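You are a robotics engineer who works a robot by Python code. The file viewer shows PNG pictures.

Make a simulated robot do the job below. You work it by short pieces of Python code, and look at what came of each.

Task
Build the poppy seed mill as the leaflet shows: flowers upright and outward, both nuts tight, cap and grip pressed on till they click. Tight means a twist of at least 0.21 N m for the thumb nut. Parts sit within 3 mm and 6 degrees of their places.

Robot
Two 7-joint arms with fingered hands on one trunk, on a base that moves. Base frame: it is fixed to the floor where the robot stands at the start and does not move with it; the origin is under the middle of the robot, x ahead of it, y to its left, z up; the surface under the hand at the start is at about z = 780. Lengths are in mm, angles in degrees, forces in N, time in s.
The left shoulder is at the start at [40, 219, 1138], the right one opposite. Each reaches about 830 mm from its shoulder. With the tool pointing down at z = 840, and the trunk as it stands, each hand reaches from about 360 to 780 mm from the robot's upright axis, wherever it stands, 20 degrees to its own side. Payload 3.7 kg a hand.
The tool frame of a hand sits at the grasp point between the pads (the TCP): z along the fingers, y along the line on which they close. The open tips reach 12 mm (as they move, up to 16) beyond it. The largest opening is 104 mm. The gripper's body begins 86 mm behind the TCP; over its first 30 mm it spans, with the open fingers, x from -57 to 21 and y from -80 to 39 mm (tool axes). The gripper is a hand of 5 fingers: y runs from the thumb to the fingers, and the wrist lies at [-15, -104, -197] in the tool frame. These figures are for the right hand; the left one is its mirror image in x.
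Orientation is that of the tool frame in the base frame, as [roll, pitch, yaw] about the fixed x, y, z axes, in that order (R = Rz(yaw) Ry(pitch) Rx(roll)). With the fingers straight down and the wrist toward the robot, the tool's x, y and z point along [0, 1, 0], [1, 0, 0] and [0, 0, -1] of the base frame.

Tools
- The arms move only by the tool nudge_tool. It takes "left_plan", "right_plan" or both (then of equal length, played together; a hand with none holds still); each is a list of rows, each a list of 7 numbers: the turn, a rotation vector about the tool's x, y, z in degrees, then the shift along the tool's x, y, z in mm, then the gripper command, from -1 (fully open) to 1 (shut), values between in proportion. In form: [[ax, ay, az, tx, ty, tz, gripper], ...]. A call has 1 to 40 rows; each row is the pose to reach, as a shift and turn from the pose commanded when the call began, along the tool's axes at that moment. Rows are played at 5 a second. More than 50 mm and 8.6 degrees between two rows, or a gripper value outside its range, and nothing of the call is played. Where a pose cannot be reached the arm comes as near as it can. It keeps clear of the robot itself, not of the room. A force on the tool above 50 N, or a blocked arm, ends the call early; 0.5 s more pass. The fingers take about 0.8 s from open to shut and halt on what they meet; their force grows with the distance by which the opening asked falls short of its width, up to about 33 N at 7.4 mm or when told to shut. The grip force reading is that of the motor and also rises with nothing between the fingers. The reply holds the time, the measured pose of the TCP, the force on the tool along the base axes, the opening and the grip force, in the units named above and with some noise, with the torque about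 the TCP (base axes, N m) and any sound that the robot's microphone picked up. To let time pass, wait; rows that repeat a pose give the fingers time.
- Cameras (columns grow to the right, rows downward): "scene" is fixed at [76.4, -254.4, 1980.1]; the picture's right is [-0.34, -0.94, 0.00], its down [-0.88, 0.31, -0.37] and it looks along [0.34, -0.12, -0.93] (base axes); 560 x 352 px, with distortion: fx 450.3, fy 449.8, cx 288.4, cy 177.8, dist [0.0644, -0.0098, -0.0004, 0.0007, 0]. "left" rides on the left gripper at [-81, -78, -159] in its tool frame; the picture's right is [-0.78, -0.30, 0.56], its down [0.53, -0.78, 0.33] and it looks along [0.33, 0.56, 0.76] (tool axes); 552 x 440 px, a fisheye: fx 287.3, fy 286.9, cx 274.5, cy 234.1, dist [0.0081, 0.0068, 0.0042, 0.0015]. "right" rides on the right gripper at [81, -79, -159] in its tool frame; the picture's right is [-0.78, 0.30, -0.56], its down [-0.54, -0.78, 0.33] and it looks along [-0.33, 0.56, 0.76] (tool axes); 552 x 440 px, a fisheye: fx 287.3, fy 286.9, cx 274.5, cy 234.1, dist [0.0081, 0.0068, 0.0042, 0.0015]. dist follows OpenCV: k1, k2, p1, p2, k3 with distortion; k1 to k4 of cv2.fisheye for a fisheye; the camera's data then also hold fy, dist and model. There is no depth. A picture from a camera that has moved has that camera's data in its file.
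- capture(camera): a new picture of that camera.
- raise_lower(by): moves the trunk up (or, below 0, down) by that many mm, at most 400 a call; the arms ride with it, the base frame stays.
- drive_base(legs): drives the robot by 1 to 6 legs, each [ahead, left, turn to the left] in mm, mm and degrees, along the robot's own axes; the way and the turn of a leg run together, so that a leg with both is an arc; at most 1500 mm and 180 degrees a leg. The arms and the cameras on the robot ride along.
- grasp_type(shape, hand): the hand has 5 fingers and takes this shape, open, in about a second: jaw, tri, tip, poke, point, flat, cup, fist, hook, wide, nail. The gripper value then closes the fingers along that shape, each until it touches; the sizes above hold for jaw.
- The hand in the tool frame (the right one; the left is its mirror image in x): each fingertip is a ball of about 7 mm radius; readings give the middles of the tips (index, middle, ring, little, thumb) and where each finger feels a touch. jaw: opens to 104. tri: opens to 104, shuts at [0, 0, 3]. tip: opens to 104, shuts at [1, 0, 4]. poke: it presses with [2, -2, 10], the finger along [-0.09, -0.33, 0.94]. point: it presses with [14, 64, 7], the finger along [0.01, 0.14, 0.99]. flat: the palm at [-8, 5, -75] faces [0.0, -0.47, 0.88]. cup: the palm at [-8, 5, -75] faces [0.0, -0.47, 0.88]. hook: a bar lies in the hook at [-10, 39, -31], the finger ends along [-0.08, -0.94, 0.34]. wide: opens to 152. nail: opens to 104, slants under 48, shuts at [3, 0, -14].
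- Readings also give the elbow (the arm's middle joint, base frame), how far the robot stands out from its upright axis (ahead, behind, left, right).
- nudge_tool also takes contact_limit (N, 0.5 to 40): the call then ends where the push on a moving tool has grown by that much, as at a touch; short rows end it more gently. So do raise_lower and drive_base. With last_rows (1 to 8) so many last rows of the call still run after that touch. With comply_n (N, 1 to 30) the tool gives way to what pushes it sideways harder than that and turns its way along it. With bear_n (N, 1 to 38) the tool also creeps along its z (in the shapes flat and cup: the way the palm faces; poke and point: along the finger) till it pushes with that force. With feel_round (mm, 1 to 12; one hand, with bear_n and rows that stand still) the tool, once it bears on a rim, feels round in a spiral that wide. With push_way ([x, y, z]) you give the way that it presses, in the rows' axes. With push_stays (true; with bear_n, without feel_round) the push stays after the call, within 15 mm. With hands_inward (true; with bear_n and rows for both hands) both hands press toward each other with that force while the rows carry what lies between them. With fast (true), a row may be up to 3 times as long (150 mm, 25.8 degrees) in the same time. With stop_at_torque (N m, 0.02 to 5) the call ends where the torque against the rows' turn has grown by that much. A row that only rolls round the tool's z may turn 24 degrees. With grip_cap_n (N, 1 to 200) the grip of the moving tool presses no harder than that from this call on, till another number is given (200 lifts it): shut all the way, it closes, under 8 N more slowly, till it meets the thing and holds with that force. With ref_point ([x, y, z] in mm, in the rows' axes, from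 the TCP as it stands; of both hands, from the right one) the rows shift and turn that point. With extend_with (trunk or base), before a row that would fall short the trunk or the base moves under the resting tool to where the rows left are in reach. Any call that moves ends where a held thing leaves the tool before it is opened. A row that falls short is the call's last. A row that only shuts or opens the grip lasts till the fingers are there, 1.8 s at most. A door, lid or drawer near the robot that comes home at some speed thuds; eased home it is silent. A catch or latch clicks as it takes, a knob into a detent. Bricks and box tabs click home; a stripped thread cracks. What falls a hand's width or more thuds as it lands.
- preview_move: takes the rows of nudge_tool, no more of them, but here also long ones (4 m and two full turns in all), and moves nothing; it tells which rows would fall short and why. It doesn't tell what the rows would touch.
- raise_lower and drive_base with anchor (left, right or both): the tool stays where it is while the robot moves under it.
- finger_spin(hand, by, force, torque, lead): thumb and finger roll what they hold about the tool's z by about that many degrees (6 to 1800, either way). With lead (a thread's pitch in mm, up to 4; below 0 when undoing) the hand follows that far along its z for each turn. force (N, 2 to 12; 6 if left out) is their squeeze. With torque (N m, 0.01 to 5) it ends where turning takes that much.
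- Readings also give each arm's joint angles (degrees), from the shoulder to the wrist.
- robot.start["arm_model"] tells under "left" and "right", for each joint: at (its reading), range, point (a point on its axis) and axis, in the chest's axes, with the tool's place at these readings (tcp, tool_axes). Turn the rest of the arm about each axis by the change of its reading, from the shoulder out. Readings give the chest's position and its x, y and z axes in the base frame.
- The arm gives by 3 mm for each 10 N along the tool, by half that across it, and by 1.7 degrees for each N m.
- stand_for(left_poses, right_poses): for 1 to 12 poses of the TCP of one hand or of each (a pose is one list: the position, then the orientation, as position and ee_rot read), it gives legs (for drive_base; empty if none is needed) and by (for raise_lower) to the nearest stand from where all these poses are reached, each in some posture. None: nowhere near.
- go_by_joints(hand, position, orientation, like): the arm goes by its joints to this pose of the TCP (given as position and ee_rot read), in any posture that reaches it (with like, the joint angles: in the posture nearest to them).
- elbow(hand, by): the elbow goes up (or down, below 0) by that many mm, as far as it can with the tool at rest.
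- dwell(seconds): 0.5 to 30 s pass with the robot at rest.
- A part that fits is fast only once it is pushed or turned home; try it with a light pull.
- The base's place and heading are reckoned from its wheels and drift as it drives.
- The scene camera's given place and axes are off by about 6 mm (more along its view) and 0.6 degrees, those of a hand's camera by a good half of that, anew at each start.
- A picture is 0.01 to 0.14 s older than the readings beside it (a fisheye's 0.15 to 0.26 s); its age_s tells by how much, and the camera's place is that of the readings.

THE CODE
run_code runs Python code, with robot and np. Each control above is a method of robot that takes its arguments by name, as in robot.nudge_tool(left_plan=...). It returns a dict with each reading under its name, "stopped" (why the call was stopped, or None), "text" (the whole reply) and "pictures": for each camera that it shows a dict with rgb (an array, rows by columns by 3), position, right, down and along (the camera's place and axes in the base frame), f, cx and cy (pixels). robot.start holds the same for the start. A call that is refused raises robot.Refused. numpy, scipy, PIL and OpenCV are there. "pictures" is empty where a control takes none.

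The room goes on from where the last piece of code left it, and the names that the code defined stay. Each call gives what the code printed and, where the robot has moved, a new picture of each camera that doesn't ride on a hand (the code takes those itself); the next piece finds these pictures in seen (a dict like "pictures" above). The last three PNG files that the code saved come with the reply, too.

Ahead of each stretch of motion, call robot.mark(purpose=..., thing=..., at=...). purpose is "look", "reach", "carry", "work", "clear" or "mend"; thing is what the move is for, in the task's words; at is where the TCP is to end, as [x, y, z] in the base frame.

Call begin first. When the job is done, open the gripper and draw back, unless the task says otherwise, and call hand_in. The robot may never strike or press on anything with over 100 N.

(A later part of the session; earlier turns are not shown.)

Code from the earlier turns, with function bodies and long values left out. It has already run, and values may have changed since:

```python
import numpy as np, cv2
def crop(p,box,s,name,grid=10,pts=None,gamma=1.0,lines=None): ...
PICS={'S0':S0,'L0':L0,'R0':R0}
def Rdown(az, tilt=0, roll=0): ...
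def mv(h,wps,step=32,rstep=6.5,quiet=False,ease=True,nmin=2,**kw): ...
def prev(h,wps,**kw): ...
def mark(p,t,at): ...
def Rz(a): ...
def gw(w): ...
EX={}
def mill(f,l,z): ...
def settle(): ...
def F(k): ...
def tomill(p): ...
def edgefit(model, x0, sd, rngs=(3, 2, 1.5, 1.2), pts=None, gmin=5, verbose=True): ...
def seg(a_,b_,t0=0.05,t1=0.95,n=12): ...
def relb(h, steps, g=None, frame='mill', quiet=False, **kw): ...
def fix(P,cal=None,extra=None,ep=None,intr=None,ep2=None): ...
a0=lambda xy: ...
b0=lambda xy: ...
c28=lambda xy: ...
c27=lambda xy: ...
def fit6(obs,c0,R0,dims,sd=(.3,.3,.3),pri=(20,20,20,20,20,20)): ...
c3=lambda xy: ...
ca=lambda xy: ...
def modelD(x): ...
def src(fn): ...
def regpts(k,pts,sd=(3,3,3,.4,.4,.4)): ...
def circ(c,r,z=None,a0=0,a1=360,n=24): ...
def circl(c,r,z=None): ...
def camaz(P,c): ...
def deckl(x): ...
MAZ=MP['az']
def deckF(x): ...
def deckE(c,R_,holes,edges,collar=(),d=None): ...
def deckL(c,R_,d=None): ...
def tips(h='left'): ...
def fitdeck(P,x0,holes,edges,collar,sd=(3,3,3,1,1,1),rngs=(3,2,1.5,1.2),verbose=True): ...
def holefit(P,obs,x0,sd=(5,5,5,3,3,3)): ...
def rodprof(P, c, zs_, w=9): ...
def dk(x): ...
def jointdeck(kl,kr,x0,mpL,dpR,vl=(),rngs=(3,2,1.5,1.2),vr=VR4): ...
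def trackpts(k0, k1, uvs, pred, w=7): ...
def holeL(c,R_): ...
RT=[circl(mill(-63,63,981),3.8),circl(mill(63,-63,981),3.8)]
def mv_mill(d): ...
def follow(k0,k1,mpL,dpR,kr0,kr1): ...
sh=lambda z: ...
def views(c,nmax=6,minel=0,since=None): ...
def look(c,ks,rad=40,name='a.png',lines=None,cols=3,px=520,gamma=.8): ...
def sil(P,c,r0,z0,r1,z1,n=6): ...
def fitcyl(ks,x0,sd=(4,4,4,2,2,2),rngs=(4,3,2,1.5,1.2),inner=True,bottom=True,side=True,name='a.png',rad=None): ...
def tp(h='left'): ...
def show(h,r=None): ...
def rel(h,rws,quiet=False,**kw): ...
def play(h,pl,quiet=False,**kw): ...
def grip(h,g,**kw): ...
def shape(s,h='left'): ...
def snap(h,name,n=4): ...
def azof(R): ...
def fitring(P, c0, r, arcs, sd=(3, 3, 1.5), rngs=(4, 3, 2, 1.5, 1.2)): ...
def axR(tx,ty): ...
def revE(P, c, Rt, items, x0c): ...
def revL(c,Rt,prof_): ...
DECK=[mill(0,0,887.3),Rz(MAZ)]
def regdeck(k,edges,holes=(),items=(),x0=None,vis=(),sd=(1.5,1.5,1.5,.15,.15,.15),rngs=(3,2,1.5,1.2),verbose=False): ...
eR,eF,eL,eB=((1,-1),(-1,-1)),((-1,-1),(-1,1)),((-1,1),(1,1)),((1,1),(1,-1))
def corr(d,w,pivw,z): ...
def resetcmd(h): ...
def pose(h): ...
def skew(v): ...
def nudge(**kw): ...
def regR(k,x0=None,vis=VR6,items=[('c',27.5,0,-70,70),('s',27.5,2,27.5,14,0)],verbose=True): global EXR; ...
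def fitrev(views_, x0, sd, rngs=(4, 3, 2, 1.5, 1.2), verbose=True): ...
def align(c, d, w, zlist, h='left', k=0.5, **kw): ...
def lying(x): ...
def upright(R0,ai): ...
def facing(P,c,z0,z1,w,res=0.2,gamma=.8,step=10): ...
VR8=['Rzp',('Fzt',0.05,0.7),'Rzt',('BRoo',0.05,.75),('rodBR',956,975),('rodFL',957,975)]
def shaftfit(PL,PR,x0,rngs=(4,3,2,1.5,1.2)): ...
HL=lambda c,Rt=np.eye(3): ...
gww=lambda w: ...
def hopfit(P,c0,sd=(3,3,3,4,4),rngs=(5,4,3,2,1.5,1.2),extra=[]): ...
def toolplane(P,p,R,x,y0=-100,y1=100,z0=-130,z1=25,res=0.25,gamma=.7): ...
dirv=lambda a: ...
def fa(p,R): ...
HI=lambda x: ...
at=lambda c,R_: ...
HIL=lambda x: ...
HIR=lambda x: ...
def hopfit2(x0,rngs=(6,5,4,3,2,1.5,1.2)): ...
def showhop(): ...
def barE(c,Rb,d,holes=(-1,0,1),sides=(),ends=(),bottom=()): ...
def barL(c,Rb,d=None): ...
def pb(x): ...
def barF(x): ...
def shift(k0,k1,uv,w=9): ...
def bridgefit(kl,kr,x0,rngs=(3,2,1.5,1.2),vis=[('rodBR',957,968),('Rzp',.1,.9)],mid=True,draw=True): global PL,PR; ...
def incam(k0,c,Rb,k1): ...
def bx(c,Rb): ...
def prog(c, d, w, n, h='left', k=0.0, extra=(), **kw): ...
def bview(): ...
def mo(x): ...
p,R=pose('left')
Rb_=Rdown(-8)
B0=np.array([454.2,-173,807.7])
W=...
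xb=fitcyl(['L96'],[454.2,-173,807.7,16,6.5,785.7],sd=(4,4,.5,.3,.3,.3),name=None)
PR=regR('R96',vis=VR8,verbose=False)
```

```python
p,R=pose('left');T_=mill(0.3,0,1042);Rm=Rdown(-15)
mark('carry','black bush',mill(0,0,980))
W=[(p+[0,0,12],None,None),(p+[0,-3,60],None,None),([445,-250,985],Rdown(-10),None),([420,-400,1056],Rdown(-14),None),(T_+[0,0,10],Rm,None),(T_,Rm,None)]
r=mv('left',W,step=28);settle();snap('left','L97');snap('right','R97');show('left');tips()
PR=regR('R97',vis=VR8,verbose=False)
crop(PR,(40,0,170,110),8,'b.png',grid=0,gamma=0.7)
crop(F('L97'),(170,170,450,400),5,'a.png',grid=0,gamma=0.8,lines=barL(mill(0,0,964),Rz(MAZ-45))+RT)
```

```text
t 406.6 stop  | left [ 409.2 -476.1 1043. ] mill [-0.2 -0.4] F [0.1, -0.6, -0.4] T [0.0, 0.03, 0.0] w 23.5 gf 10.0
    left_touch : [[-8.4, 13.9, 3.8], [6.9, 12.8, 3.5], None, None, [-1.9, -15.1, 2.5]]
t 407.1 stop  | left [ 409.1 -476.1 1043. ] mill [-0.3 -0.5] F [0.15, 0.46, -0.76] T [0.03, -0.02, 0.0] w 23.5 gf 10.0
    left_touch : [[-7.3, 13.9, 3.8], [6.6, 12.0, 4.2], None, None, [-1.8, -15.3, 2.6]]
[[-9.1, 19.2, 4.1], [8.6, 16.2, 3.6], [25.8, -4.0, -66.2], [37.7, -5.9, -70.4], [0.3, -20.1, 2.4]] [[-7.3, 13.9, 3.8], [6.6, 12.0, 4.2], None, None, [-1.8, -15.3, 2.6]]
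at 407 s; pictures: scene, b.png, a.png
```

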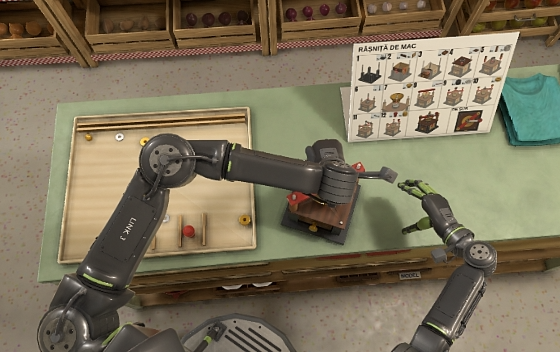

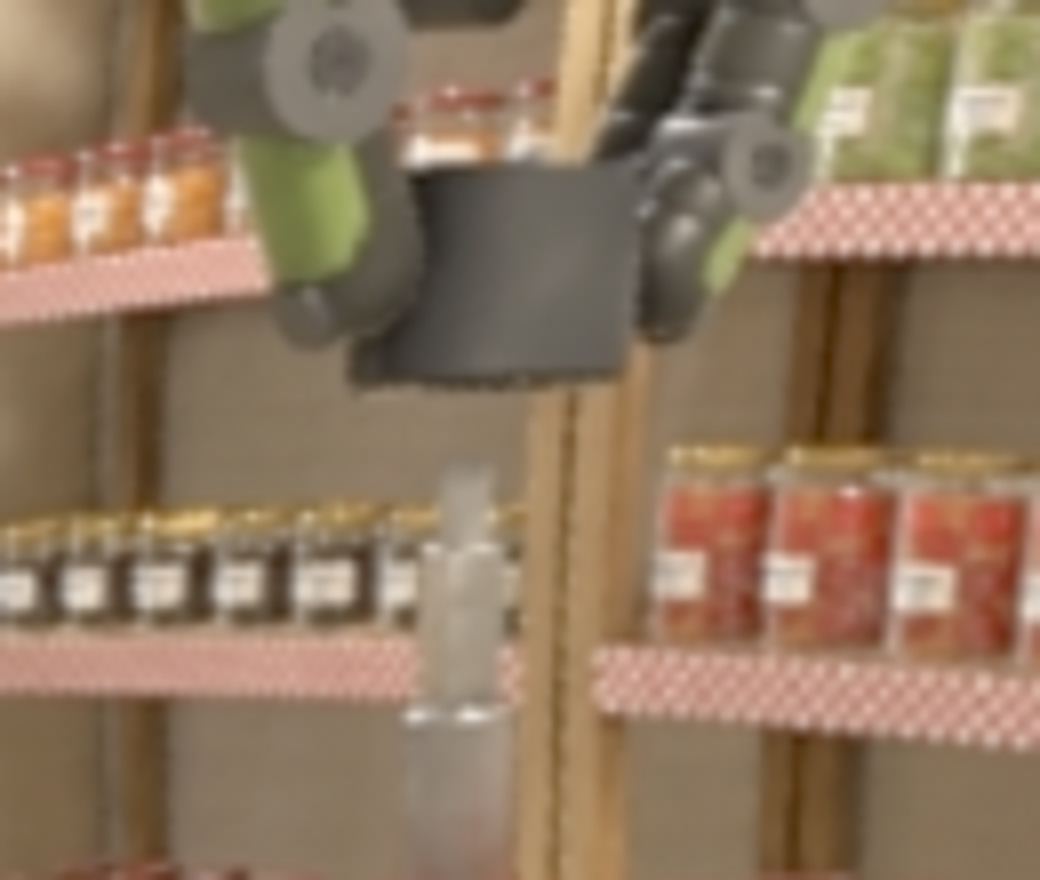

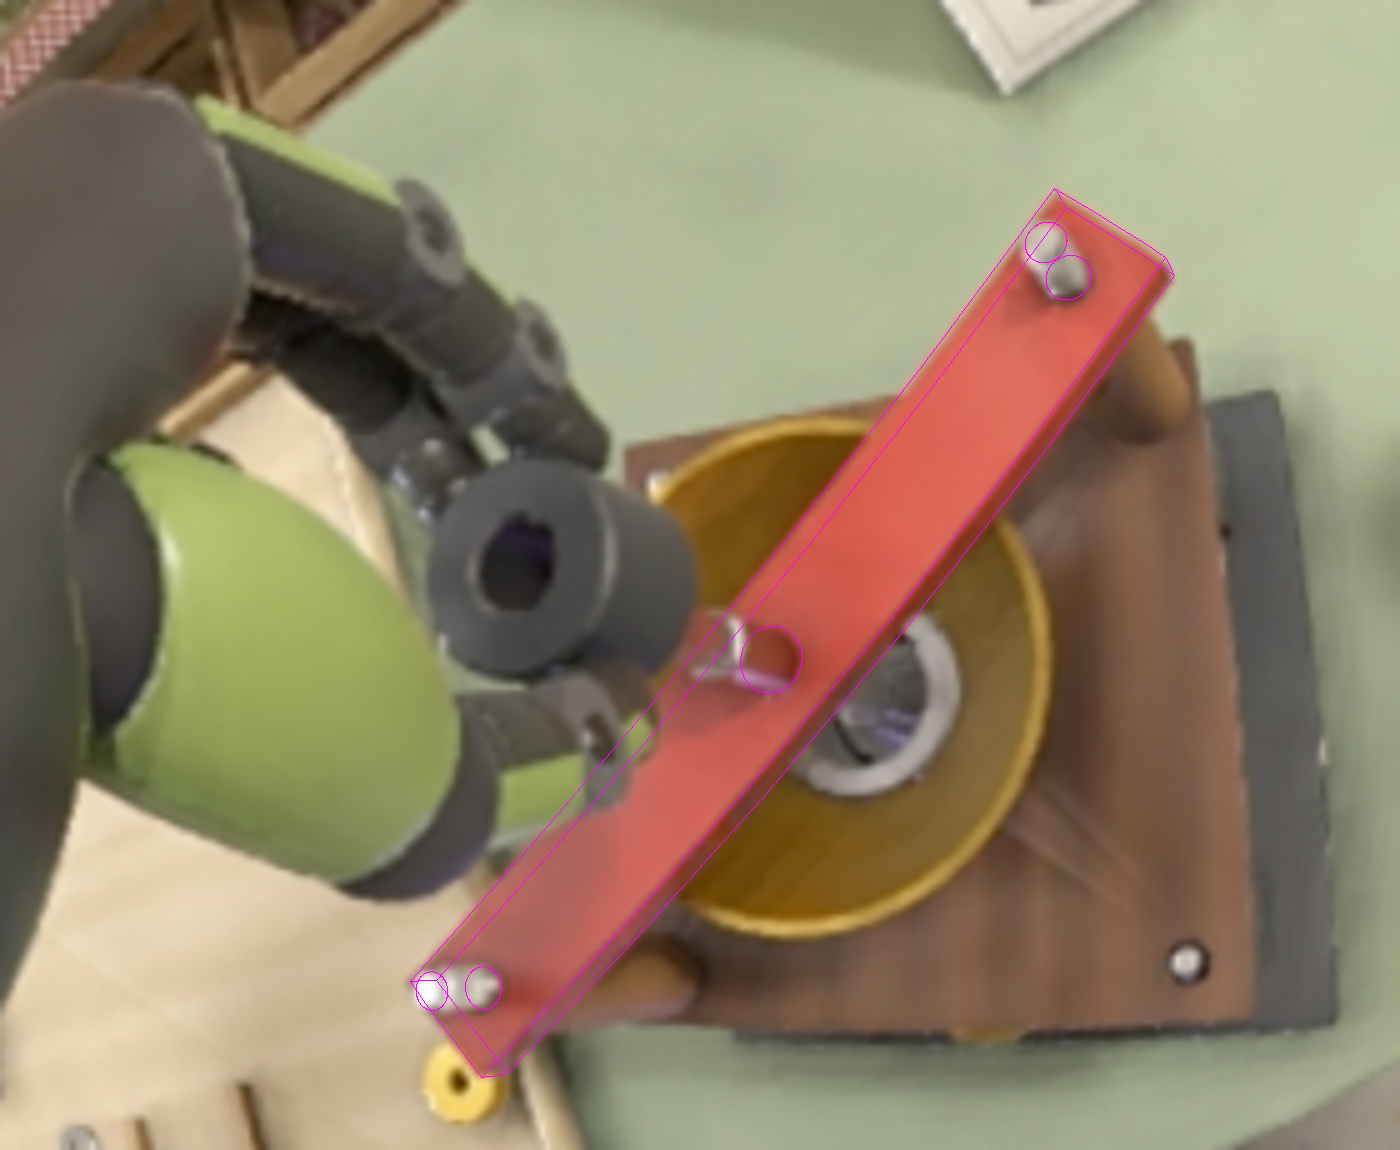

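```python
print(eR,eF,eL,eB)
def prepf(k):
    P=PICS[k];P['fl']=(P['rgb'].astype(np.float32)/255)**0.7*255;return P
P0=prepf('L97');PR=regR('R97',vis=VR8,verbose=False)
Ed=deckE(*DECK,[(-1,-1)],[(*eR,.05,.95),(*eF,.05,.7),(*eB,.05,.2),(*eB,.75,.85)][:2])
bf=lambda x:(mill(*x[:3]),Rz(MAZ-45+x[3]))
def mo(x):
    Q=fix(P0,extra=x[4:10]);c,Rb=bf(x);T=lambda X:c+np.asarray(X,float)@Rb.T
    E=[(Q,T(seg([a,13.24,0],[b,13.24,0],0,1,10))) for a,b in((20,70),(-90,-45))]+[(Q,T(seg([a,-13.24,-9.15],[b,-13.24,-9.15],0,1,10))) for a,b in((5,60),(-50,-15))]
    E+=[(PR,T(seg([a,-13.24,-9.15],[b,-13.24,-9.15],0,1,10))) for a,b in((-65,-50),(60,75),(94,101),(-101,-95))]
    E+=[(PR,T(seg([-90,13.24,0],[80,13.24,0],0,1,14)))]
    E+=[(Q,T(seg([102.1,-13.2,0],[102.1,13.2,0],.15,.85,5)))]
    return E+[(Q,e) for e in Ed]+[(Q,circ(mill(-63,63,0),3.3,981.5,n=10)),(Q,circ(mill(63,-63,0),3.3,981.5,n=10))]
x=edgefit(mo,np.r_[0,0,964,0,np.zeros(6)],[.5,.5,2,.3,2,2,2,.2,.2,.2]);EX['L97']=x[4:10];PL=F('L97');BRG=bf(x)
xs=fitrev([(PL,lambda x:[('c',16,22,-170,170,24),('c',6.55,22,-170,170,14),('c',16,0,-60,60)]),(PR,lambda x:[('c',16,0,-60,60),('s',16,1,16,18,1),('s',16,0.5,16,3.5,-1),('c',16,22,-20,50)])],[0,0,1027,0,0],[3,3,3,5,5])
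PRs=F('R96');PRs['fl']=prepf('R96')['fl']
xh=fitrev([(PL,lambda x:[('s',5.9,2,5.9,20,0)]),(PRs,lambda x:[('s',5.9,3,5.9,22,0),('s',2.9,46,2.9,52,0)])],[0,0,964,0,0],[1,1,.01,.3,.3])
Lb=revL(mill(*xs[:3]),axR(*xs[3:5]),[(16,0),(16,22),(6.55,22),(6.55,0)])+revL(mill(*xh[:3]),axR(*xh[3:5]),[(5.9,0),(5.9,24.5),(2.9,44),(2.9,54.5)])
crop(PR,(60,10,140,130),9,'b.png',grid=0,gamma=0.7,lines=Lb);crop(PL,(240,240,350,330),10,'a.png',grid=0,gamma=0.8,lines=Lb+barL(*BRG))
```

```text
((1, -1), (-1, -1)) ((-1, -1), (-1, 1)) ((-1, 1), (1, 1)) ((1, 1), (1, -1))
x [ -0.54   0.81 964.13  -0.25   1.46   0.6    1.31   0.15  -0.25   0.09] sd [0.3  0.24 0.16 0.15 0.77 0.8  0.64 0.15 0.15 0.11]
  edge res ['-0.1/0.5/10', '0.0/0.4/9', '-0.2/0.4/10', '0.2/0.4/10', '0.1/0.3/10', '0.6/0.3/8', '0.8/0.2/10', '-0.3/0.1/10', '-0.6/0.4/14', '-0.3/0.2/5', '-0.4/0.5/12', '-0.4/0.5/14', '-0.0/0.3/14', '-0.3/0.8/10', '-0.4/0.5/10']
x [   2.06   -1.62 1026.68   -1.99   -1.79] sd [0.21 0.16 0.19 0.55 0.61]
  edge res ['-0.1/0.6/22', '-0.2/0.4/14', '-0.3/0.2/10', '0.3/0.4/12', '0.1/0.5/8', '-0.2/0.1/8', '-0.5/0.3/11']
x [ -0.11   0.18 964.    -0.03  -0.06] sd [0.39 0.91 0.01 0.29 0.25]
  edge res ['1.0/0.2/8', '-0.0/0.4/8', '-0.5/0.3/8', '0.1/0.4/8', '-0.1/0.3/8', '0.0/0.3/8']
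at 407 s; pictures: b.png, a.png
```

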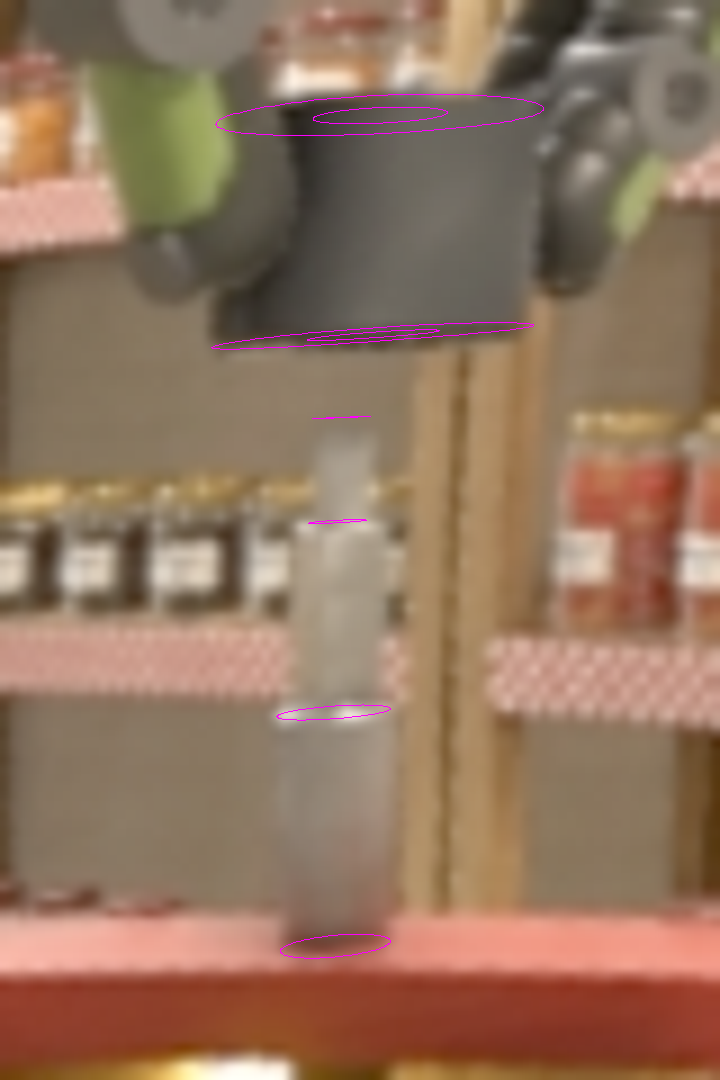

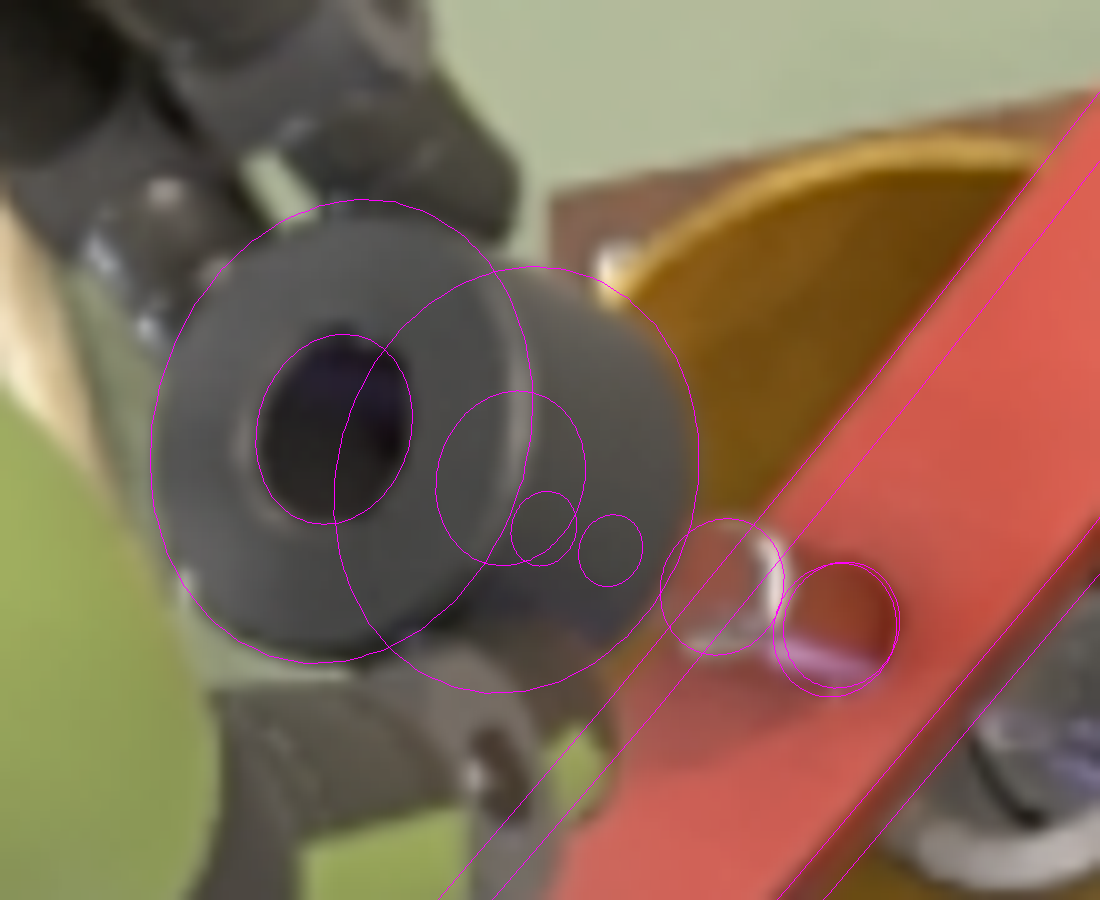

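```python
def bushfit(PL,PR,x0):
    x=fitrev([(PL,lambda x:[('c',x[5],x[6]-.8,110,250,14),('c',x[7],x[6],-170,170,14),('c',x[5],0.8,-60,60),('s',x[5],3,x[5],18,1)]),(PR,lambda x:[('c',x[5],0,-70,70,16),('s',x[5],1,x[5],9,1),('s',x[5],1,x[5],3.5,-1),('c',x[5],x[6],-15,50)])],x0,[3,3,3,5,5,.5,1,.3])
    return x
xs=bushfit(PL,PR,[1.5,-1,1026.3,0,0,15.8,22,6.55])
Lb=revL(mill(*xs[:3]),axR(*xs[3:5]),[(xs[5],0),(xs[5],xs[6]),(xs[7],xs[6]),(xs[7],0)])+revL(mill(*xh[:3]),axR(*xh[3:5]),[(5.9,0),(5.9,24.5),(2.9,44),(2.9,54.5)])
crop(PR,(60,10,140,110),10,'b.png',grid=0,gamma=0.7,lines=Lb);crop(PL,(240,240,350,330),10,'a.png',grid=0,gamma=0.6,lines=Lb+barL(*BRG))
print(tomill(PL['position']))
```

```text
x [   1.67   -1.21 1025.99    1.31   -1.75   15.74   23.73    6.21] sd [0.2  0.16 0.26 0.93 0.68 0.11 0.27 0.12]
  edge res ['0.1/0.5/13', '-0.1/0.4/14', '0.0/0.3/11', '-0.3/0.6/8', '0.1/0.6/16', '0.4/0.5/8', '0.1/0.0/8', '-0.2/0.2/11']
[ -43.08 -108.12 1204.82]
at 407 s; pictures: b.png, a.png
```

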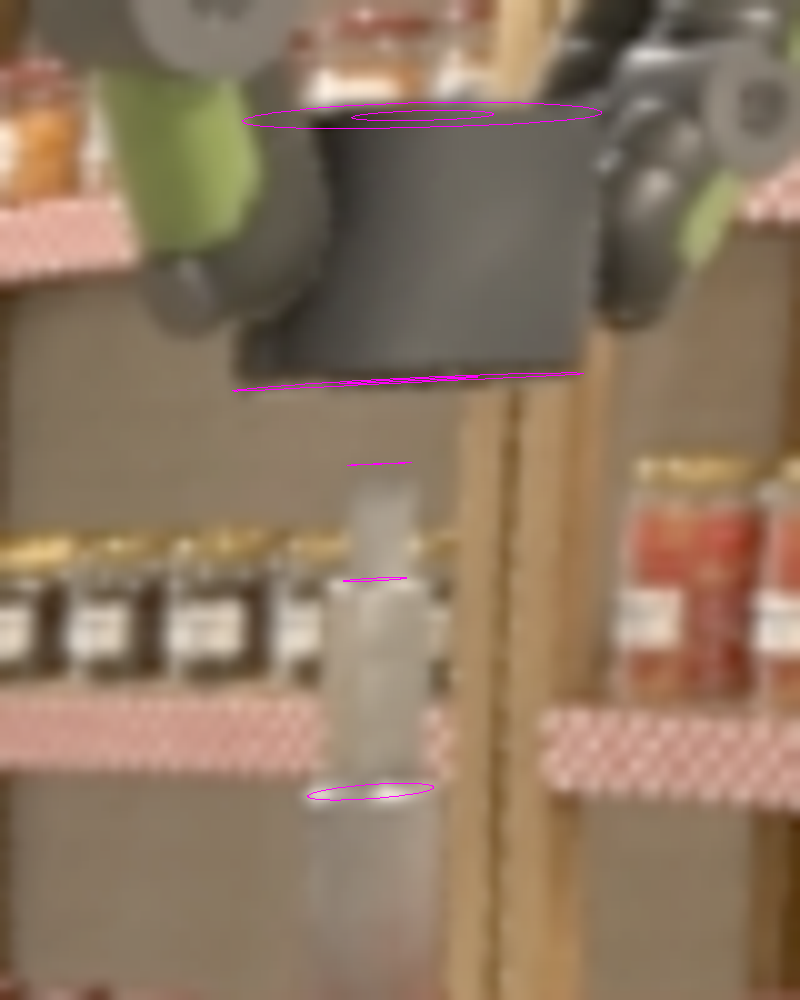

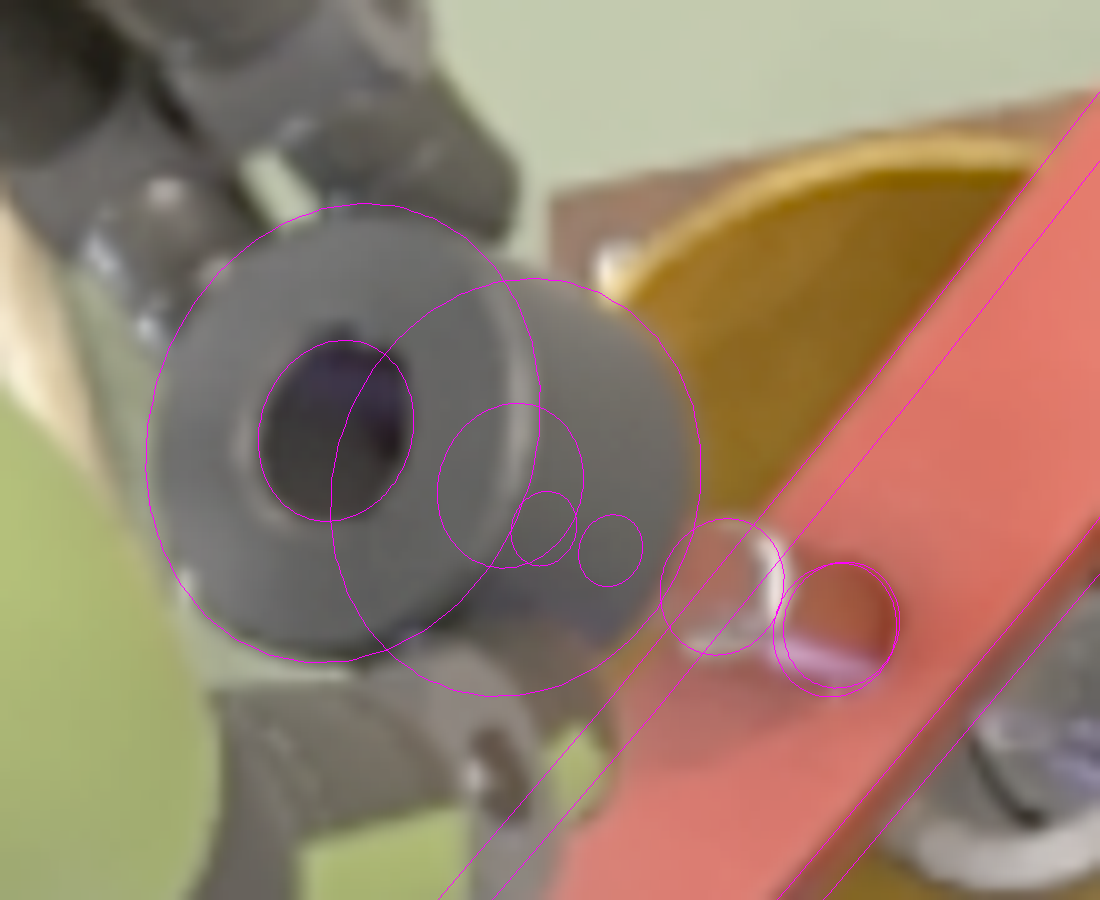

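```python
rows_=[[-0.9,0.7,-2],[-1.6,1.3,-5]]+[[-1.6,1.3,z] for z in(-9,-13,-16,-18,-20,-23,-27,-31,-34,-36,-38,-40,-43,-47,-51,-55,-58,-60,-62,-64)]
r=relb('left',rows_,contact_limit=3)
settle();snap('left','L98');snap('right','R98');show('left')
PR=regR('R98',vis=VR8,verbose=False)
crop(PR,(40,30,170,140),8,'b.png',grid=0,gamma=0.7);crop(F('L98'),(220,220,370,350),7,'a.png',grid=0,gamma=0.7)
```

```text
t 412.2 stop stopped in row 22 (left hand): the force on the tool changed by as muc | left [ 408.  -474.7  981.8] mill [-2.1 -0.1] F [-1.5, -0.3, 0.8] T [0.0, 0.02, 0.02] w 22.7 gf 10.0
    left_touch : [[-7.9, 13.5, 3.0], [6.5, 12.2, 3.7], None, None, [-0.8, -14.3, 2.6]]
t 412.7 stop  | left [ 408.  -474.7  981.8] mill [-2.1 -0. ] F [-0.42, -0.52, 0.79] T [0.0, 0.04, -0.04] w 22.7 gf 10.0
    left_touch : [[-8.6, 13.7, 3.1], [7.2, 12.2, 3.9], None, None, [-0.9, -15.3, 2.6]]
at 413 s; pictures: scene, b.png, a.png
```

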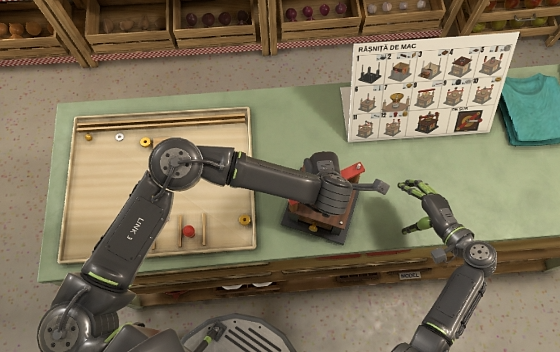

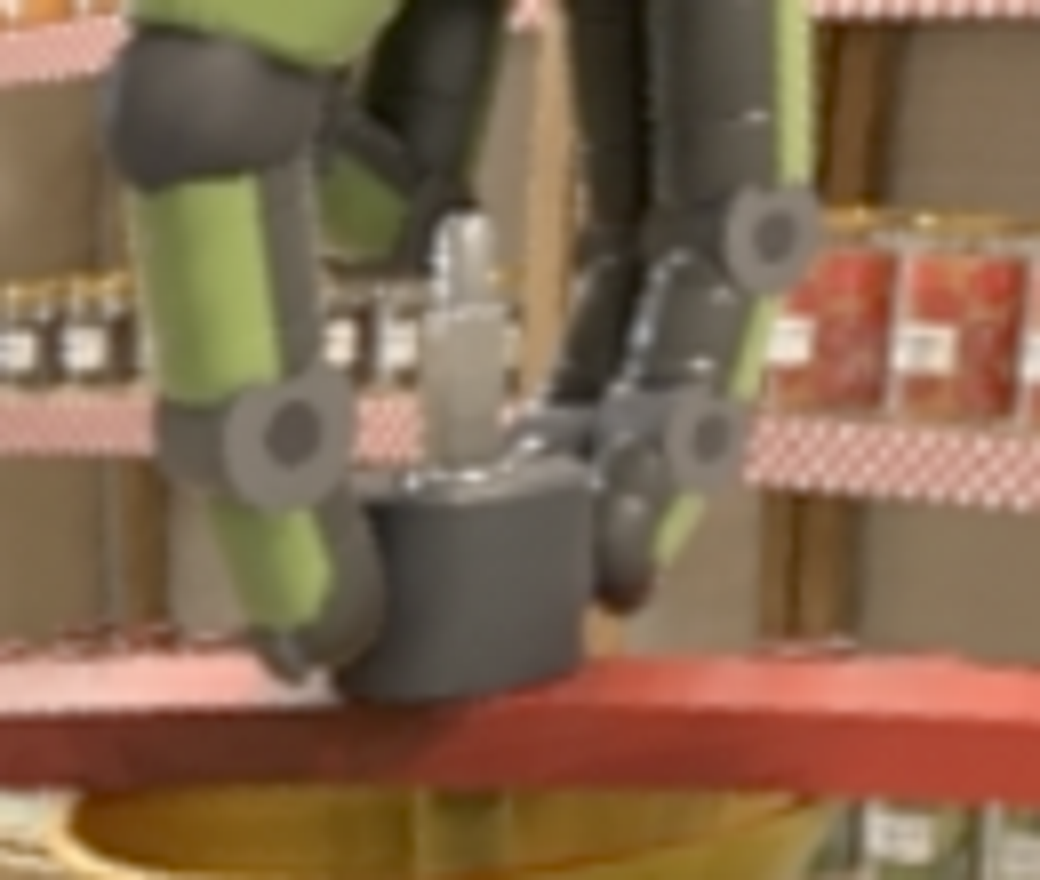

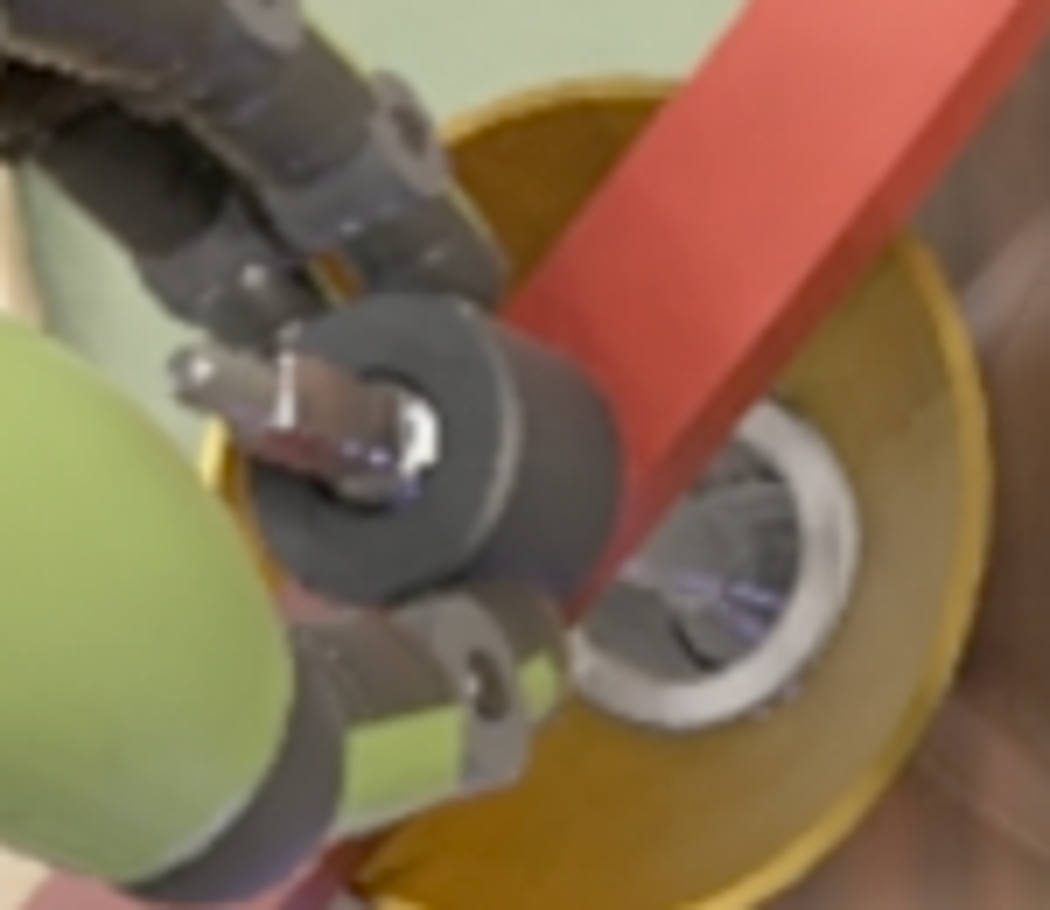

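```python
w1=np.array([517.9,-55.1,788.6]);w2=np.array([805.6,10.2,789.1])
k1=['L46','L65','L64','L66','L79','L80'];k2=['L35','L37','L38','L28','L47','L49','L60']
xw1=fitcyl(['L46','L65','L64','L66'],[*w1,12,4.5,786],sd=(3,3,2,2,2,.5),side=False,name='a.png',rad=30)
xw2=fitcyl(['L28','L47','L49','L60'],[*w2,12,4.5,786],sd=(3,3,2,2,2,.5),side=False,name='b.png',rad=30)
S=seen['scene'];P=snap('scene','S98');crop(P,(50,95,270,270),6,'c.png',grid=0)
```

```text
cyl [517.97 -55.59 789.13  11.4    5.05 785.88]
cyl [805.9   10.64 788.08  11.25   4.97 786.36]
at 413 s; pictures: a.png, b.png, c.png
```

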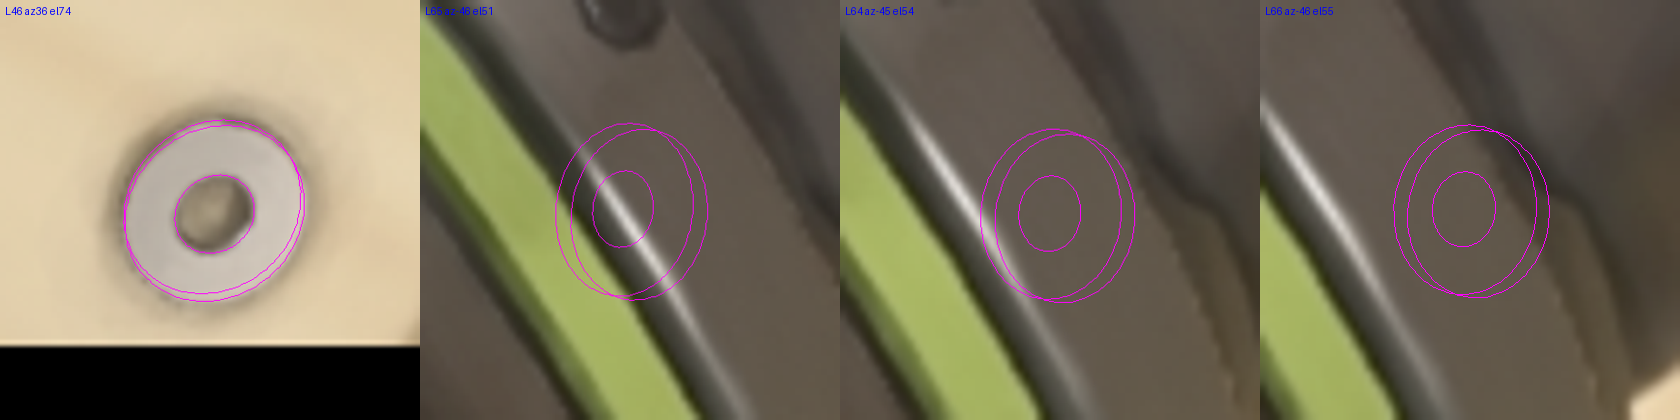

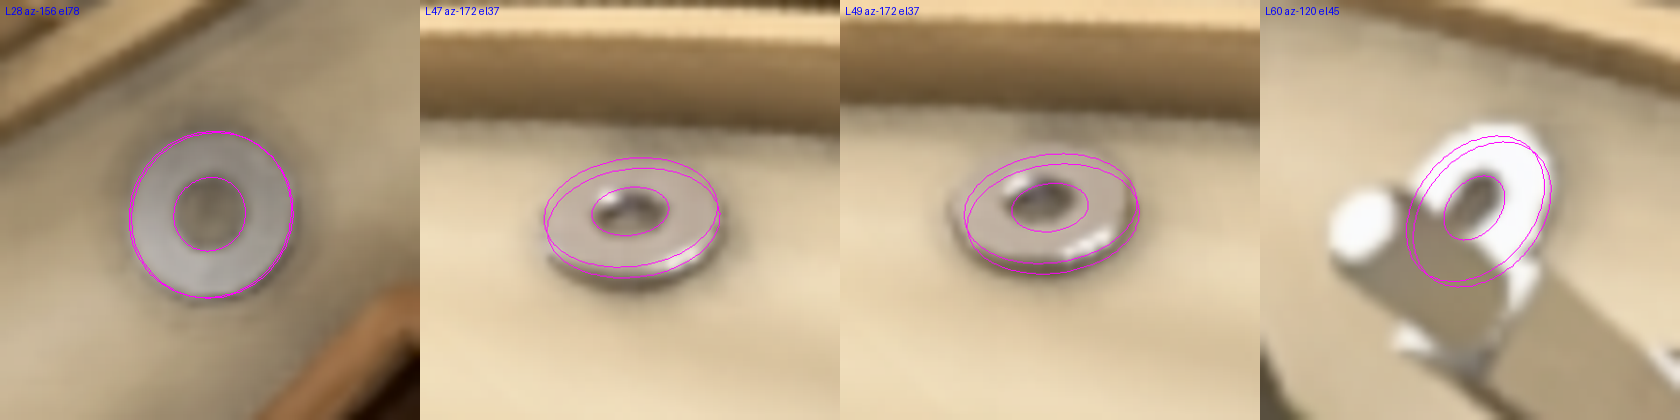

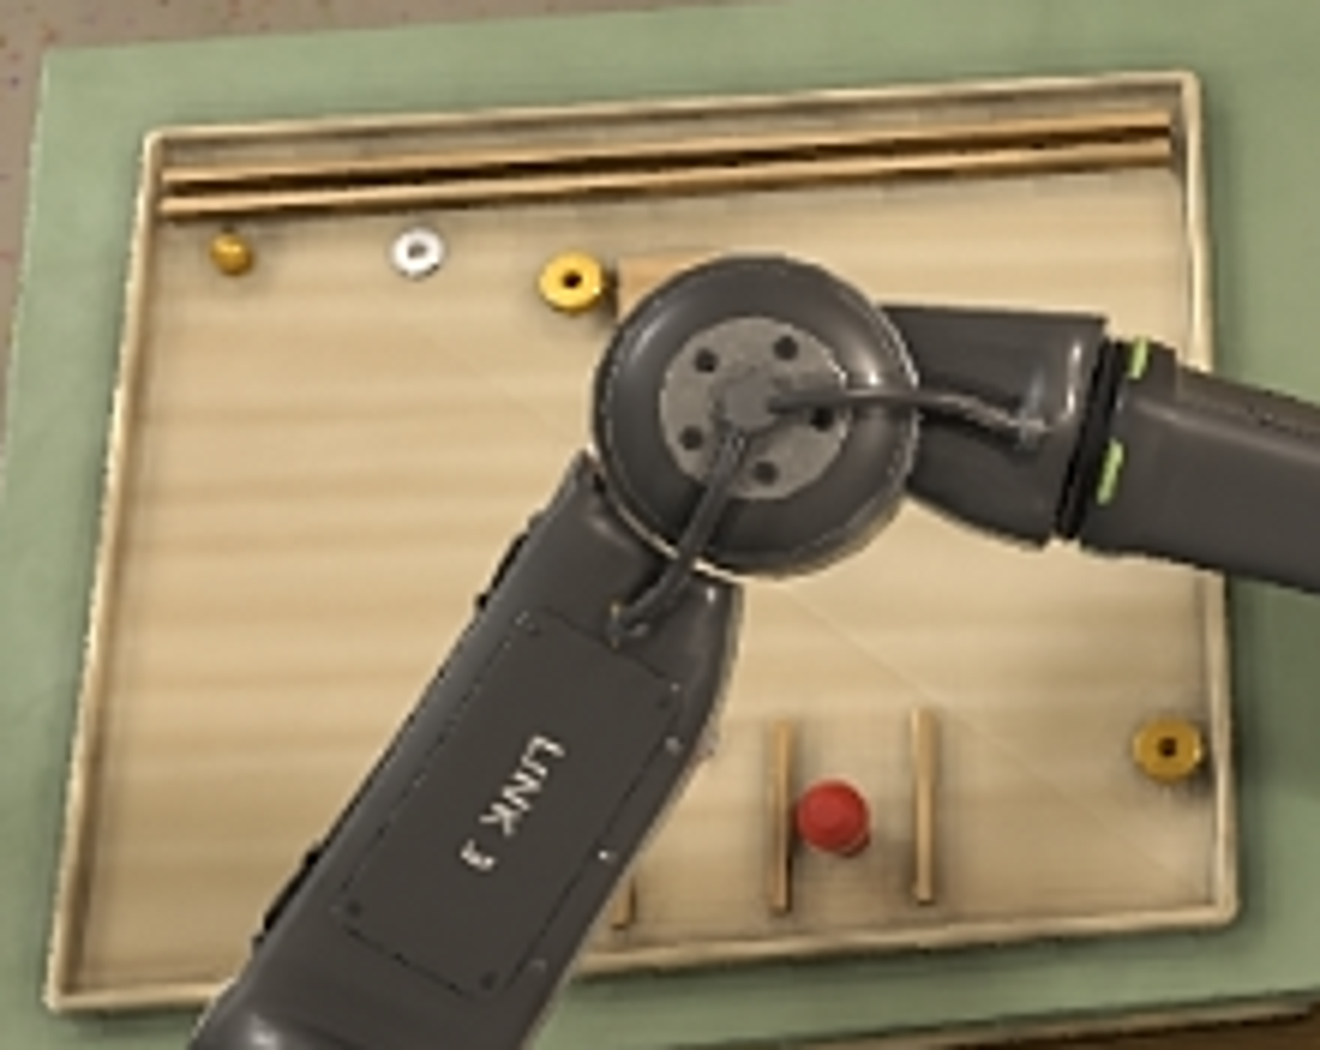

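```python
w1=np.array([518,-55.4,789.])
p,R=pose('left');mark('clear','black bush',p+[0,0,58])
r=relb('left',[[0,0,0,0,0,0,gw(38)],[0,0,1,0,0,0,gw(46)]],quiet=True)
p,R=pose('left')
r=mv('left',[(p+[0,0,28],None,gw(52))],ease=False,step=15,quiet=True)
W=[(p+[0,2,57],Rdown(-14),gw(60)),([430,-370,1040],Rdown(-10),None),([495,-130,930],Rdown(-2),gw(80)),([w1[0],w1[1],860],Rdown(0),gw(90))]
mark('reach','washer',[w1[0],w1[1],785])
r=prev('left',W)
if 'every row' in r['text']:
    r=mv('left',W);r=shape('nail');show('left');tips();print(r['text'])
    snap('left','L99');snap('right','R99');crop(F('L99'),(0,0,552,440),2,'a.png',grid=0)
    PR=regR('R99',vis=VR8,verbose=False);crop(PR,(0,40,230,170),6,'b.png',grid=0,gamma=0.7)
```

```text
20 every row is in reach
left fingertips at the last pose, as now bent (base frame): [[551.0, -63.0, 856.0], [551.0, -46.0, 856.0], [511.0, -30.0, 916.0], [510.0, -19.0, 921.0], [485.0, -55.0, 857.0]]
t 420.2 stop  | left [519.5 -54.6 859.4] mill [-170.7  400.5] F [0.3, 0.6, 0.2] T [0.03, 0.01, -0.03] w 89.3 gf 0.1
t 421.1 stop  | left [519.4 -54.3 859.5] mill [-171.   400.7] F [0.5, 0.4, 0.1] T [0.01, 0.0, 0.0] w 99.4 gf 0.0
[[-0.7, 58.2, 1.5], [9.4, -2.8, -45.0], [24.4, -6.9, -56.8], [35.2, -8.2, -61.4], [0.4, -58.9, 2.2]] None
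t: 421.1
left_position: [518.7, -55.1, 859.3]
left_ee_rot: [180.0, 0.0, 90.0]
left_wrist_force: [0.5, 0.4, 0.1]
left_wrist_torque: [0.01, 0.0, 0.0]
left_grip_width: 99.4
left_gripper_force: 0.0
left_shape: nail
left_fingertips: [[-0.7, 58.2, 1.5], [9.4, -2.8, -45.0], [24.4, -6.9, -56.8], [35.2, -8.2, -61.4], [0.4, -58.9, 2.2]]
left_joint angles: [90.5, 84.0, -124.5, 140.9, -151.0, 87.0, -58.7]
left_elbow: [510.1, 216.5, 1171.6]
right_position: [305.5, -652.2, 888.5]
right_ee_rot: [153.8, -28.4, 87.2]
right_wrist_force: [-0.2, -0.5, -0.1]
right_wrist_torque: [-0.02, -0.01, 0.0]
right_grip_width: 103.8
right_gripper_force: 0.1
right_shape: jaw
right_fingertips: [[5.9, 57.9, 2.6], [-11.4, 59.3, 4.1], [-28.0, 59.2, -0.1], [-42.8, 57.3, -19.2], [-0.5, -59.3, 2.0]]
right_joint angles: [55.3, 18.9, -20.8, 35.6, 93.2, -68.1, -51.0]
right_elbow: [-36.3, -469.6, 1024.4]
trunk travel left (down, up): [-418.0, 53.0]
robot x, y, heading: [32.4, -41.7, -52.4]
stands out: [734.0, 331.0, 602.0, 403.0]
chest position: [33.8, -40.6, 1180.1]
chest axes: [[0.6112, -0.7915, -0.0019], [0.7915, 0.6112, -0.0008], [0.0018, -0.0011, 1.0]]
at 421 s; pictures: scene, a.png, b.png
```

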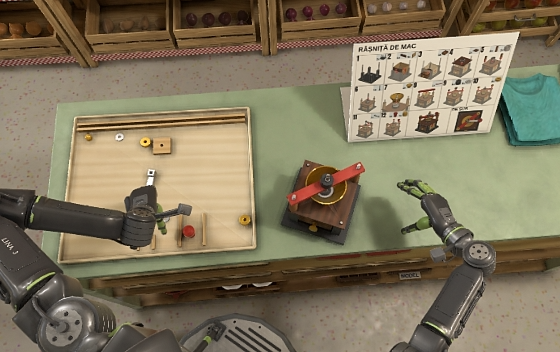

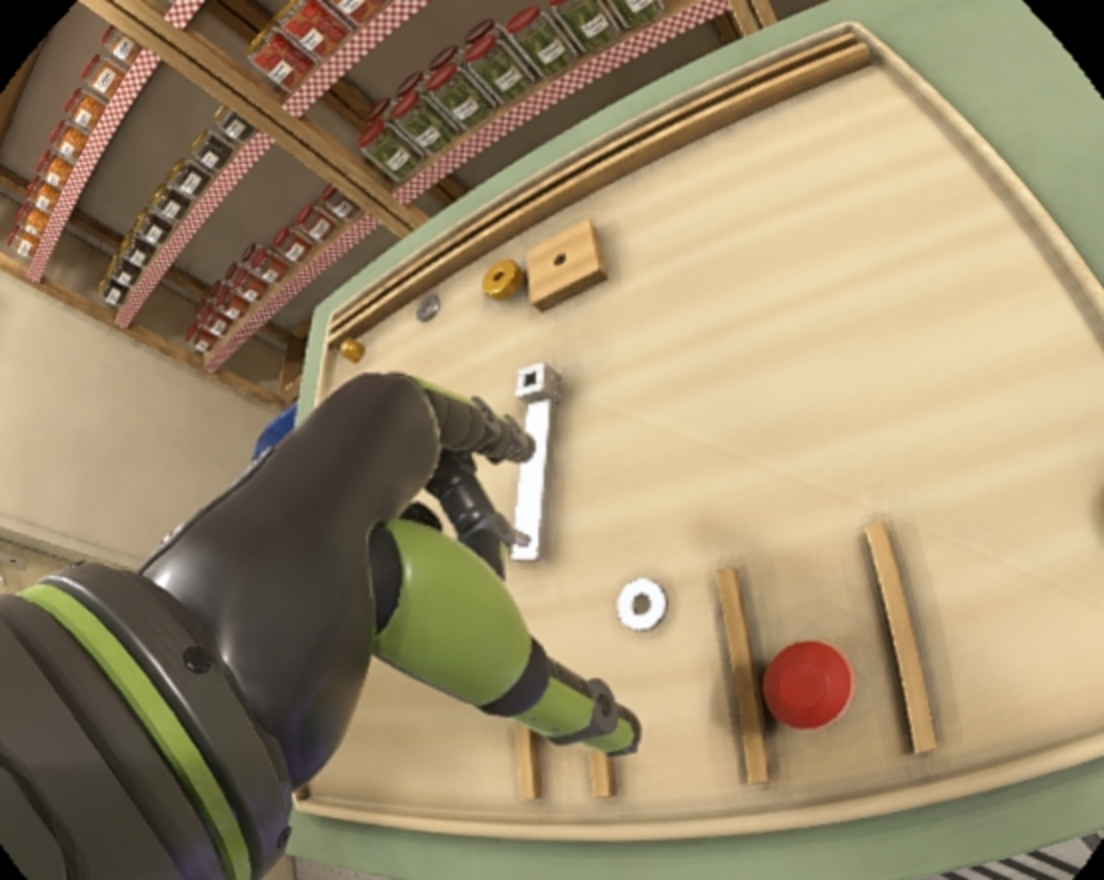

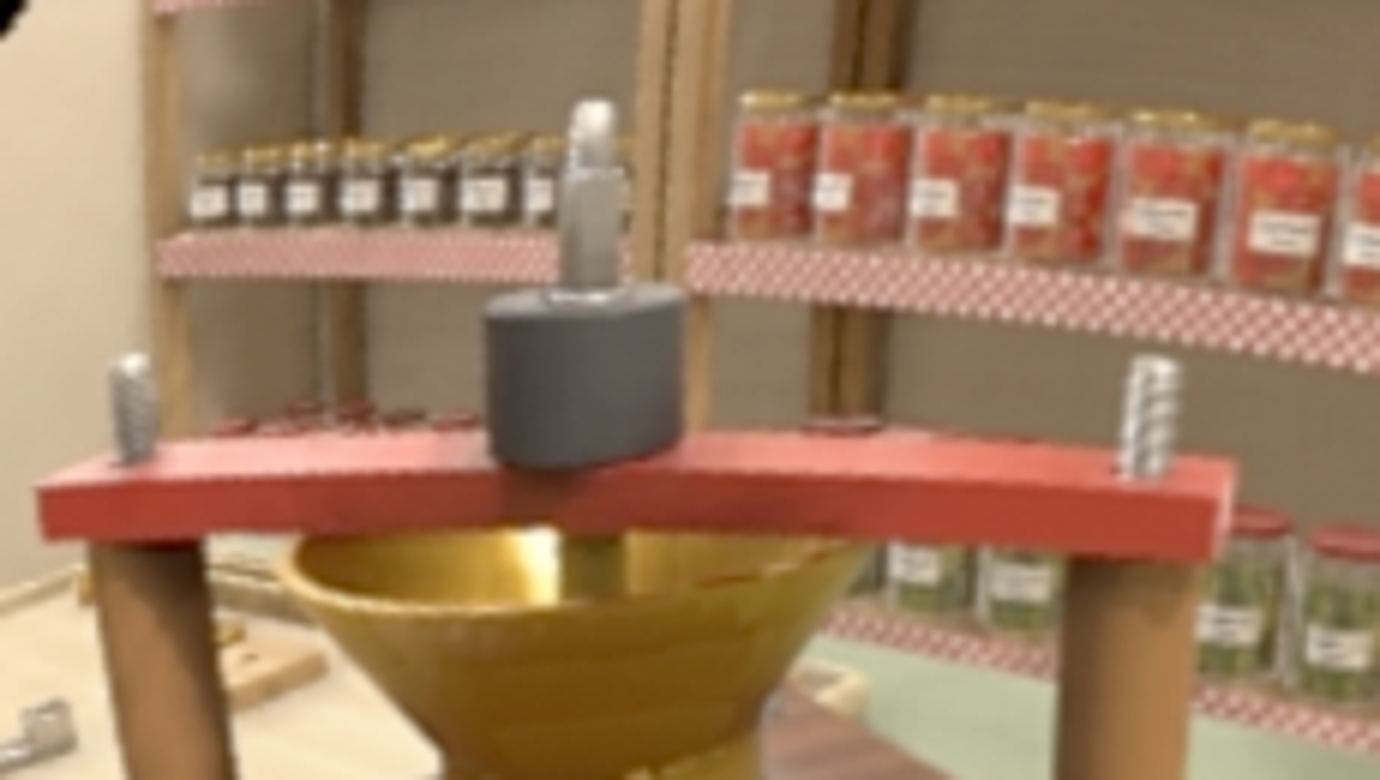

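```python
settle();snap('left','L99')
xw=fitcyl(['L99'],[*w1,11.4,5,786],sd=(3,3,.3,.3,.3,.3),side=False,name=None)
p,R=pose('left');pt,Rt=tp('left');print(p,pt)
d=np.r_[xw[:2]-pt[:2],0]
W=[(p+d*.8+[0,0,-30],None,gw(50)),(p+d+[0,0,805-pt[2]],None,gw(33))]
r=prev('left',W,step=18)
if 'every row' in r['text']:
    r=mv('left',W,step=18);settle();show('left');tips();snap('left','L100')
    xw=fitcyl(['L100'],[*w1,11.4,5,786],sd=(3,3,.3,.3,.3,.3),side=False,name=None)
    crop(F('L100'),(200,190,380,370),6,'a.png',grid=0,lines=[circl(xw[:3],11.4),circl(xw[:3],5)])
```

```text
cyl [518.72 -53.08 788.78  11.46   4.73 786.22]
[518.44 -55.32 859.76] [519.39 -54.27 859.51]
4 every row is in reach
left fingertips at the last pose, as now bent (base frame): [[575.0, -53.0, 804.0], [513.0, -44.0, 853.0], [510.0, -28.0, 862.0], [509.0, -17.0, 867.0], [458.0, -53.0, 803.0]]
t 422.9 stop  | left [517.3 -53.5 803.5] mill [-173.1  400.1] F [-0.4, -1.1, 0.4] T [0.02, -0.01, 0.02] w 40.7 gf 1.2
t 423.6 stop  | left [517.4 -53.6 803.6] mill [-173.   400.1] F [0.33, -0.03, -0.4] T [0.02, 0.03, 0.0] w 34.2 gf 0.0
[[-1.7, 25.2, -13.6], [8.2, -3.5, -47.2], [24.0, -6.6, -54.2], [35.4, -7.5, -62.1], [-1.7, -24.5, -14.6]] None
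cyl [517.56 -55.15 789.03  11.89   4.87 786.  ]
at 424 s; pictures: scene, a.png
```

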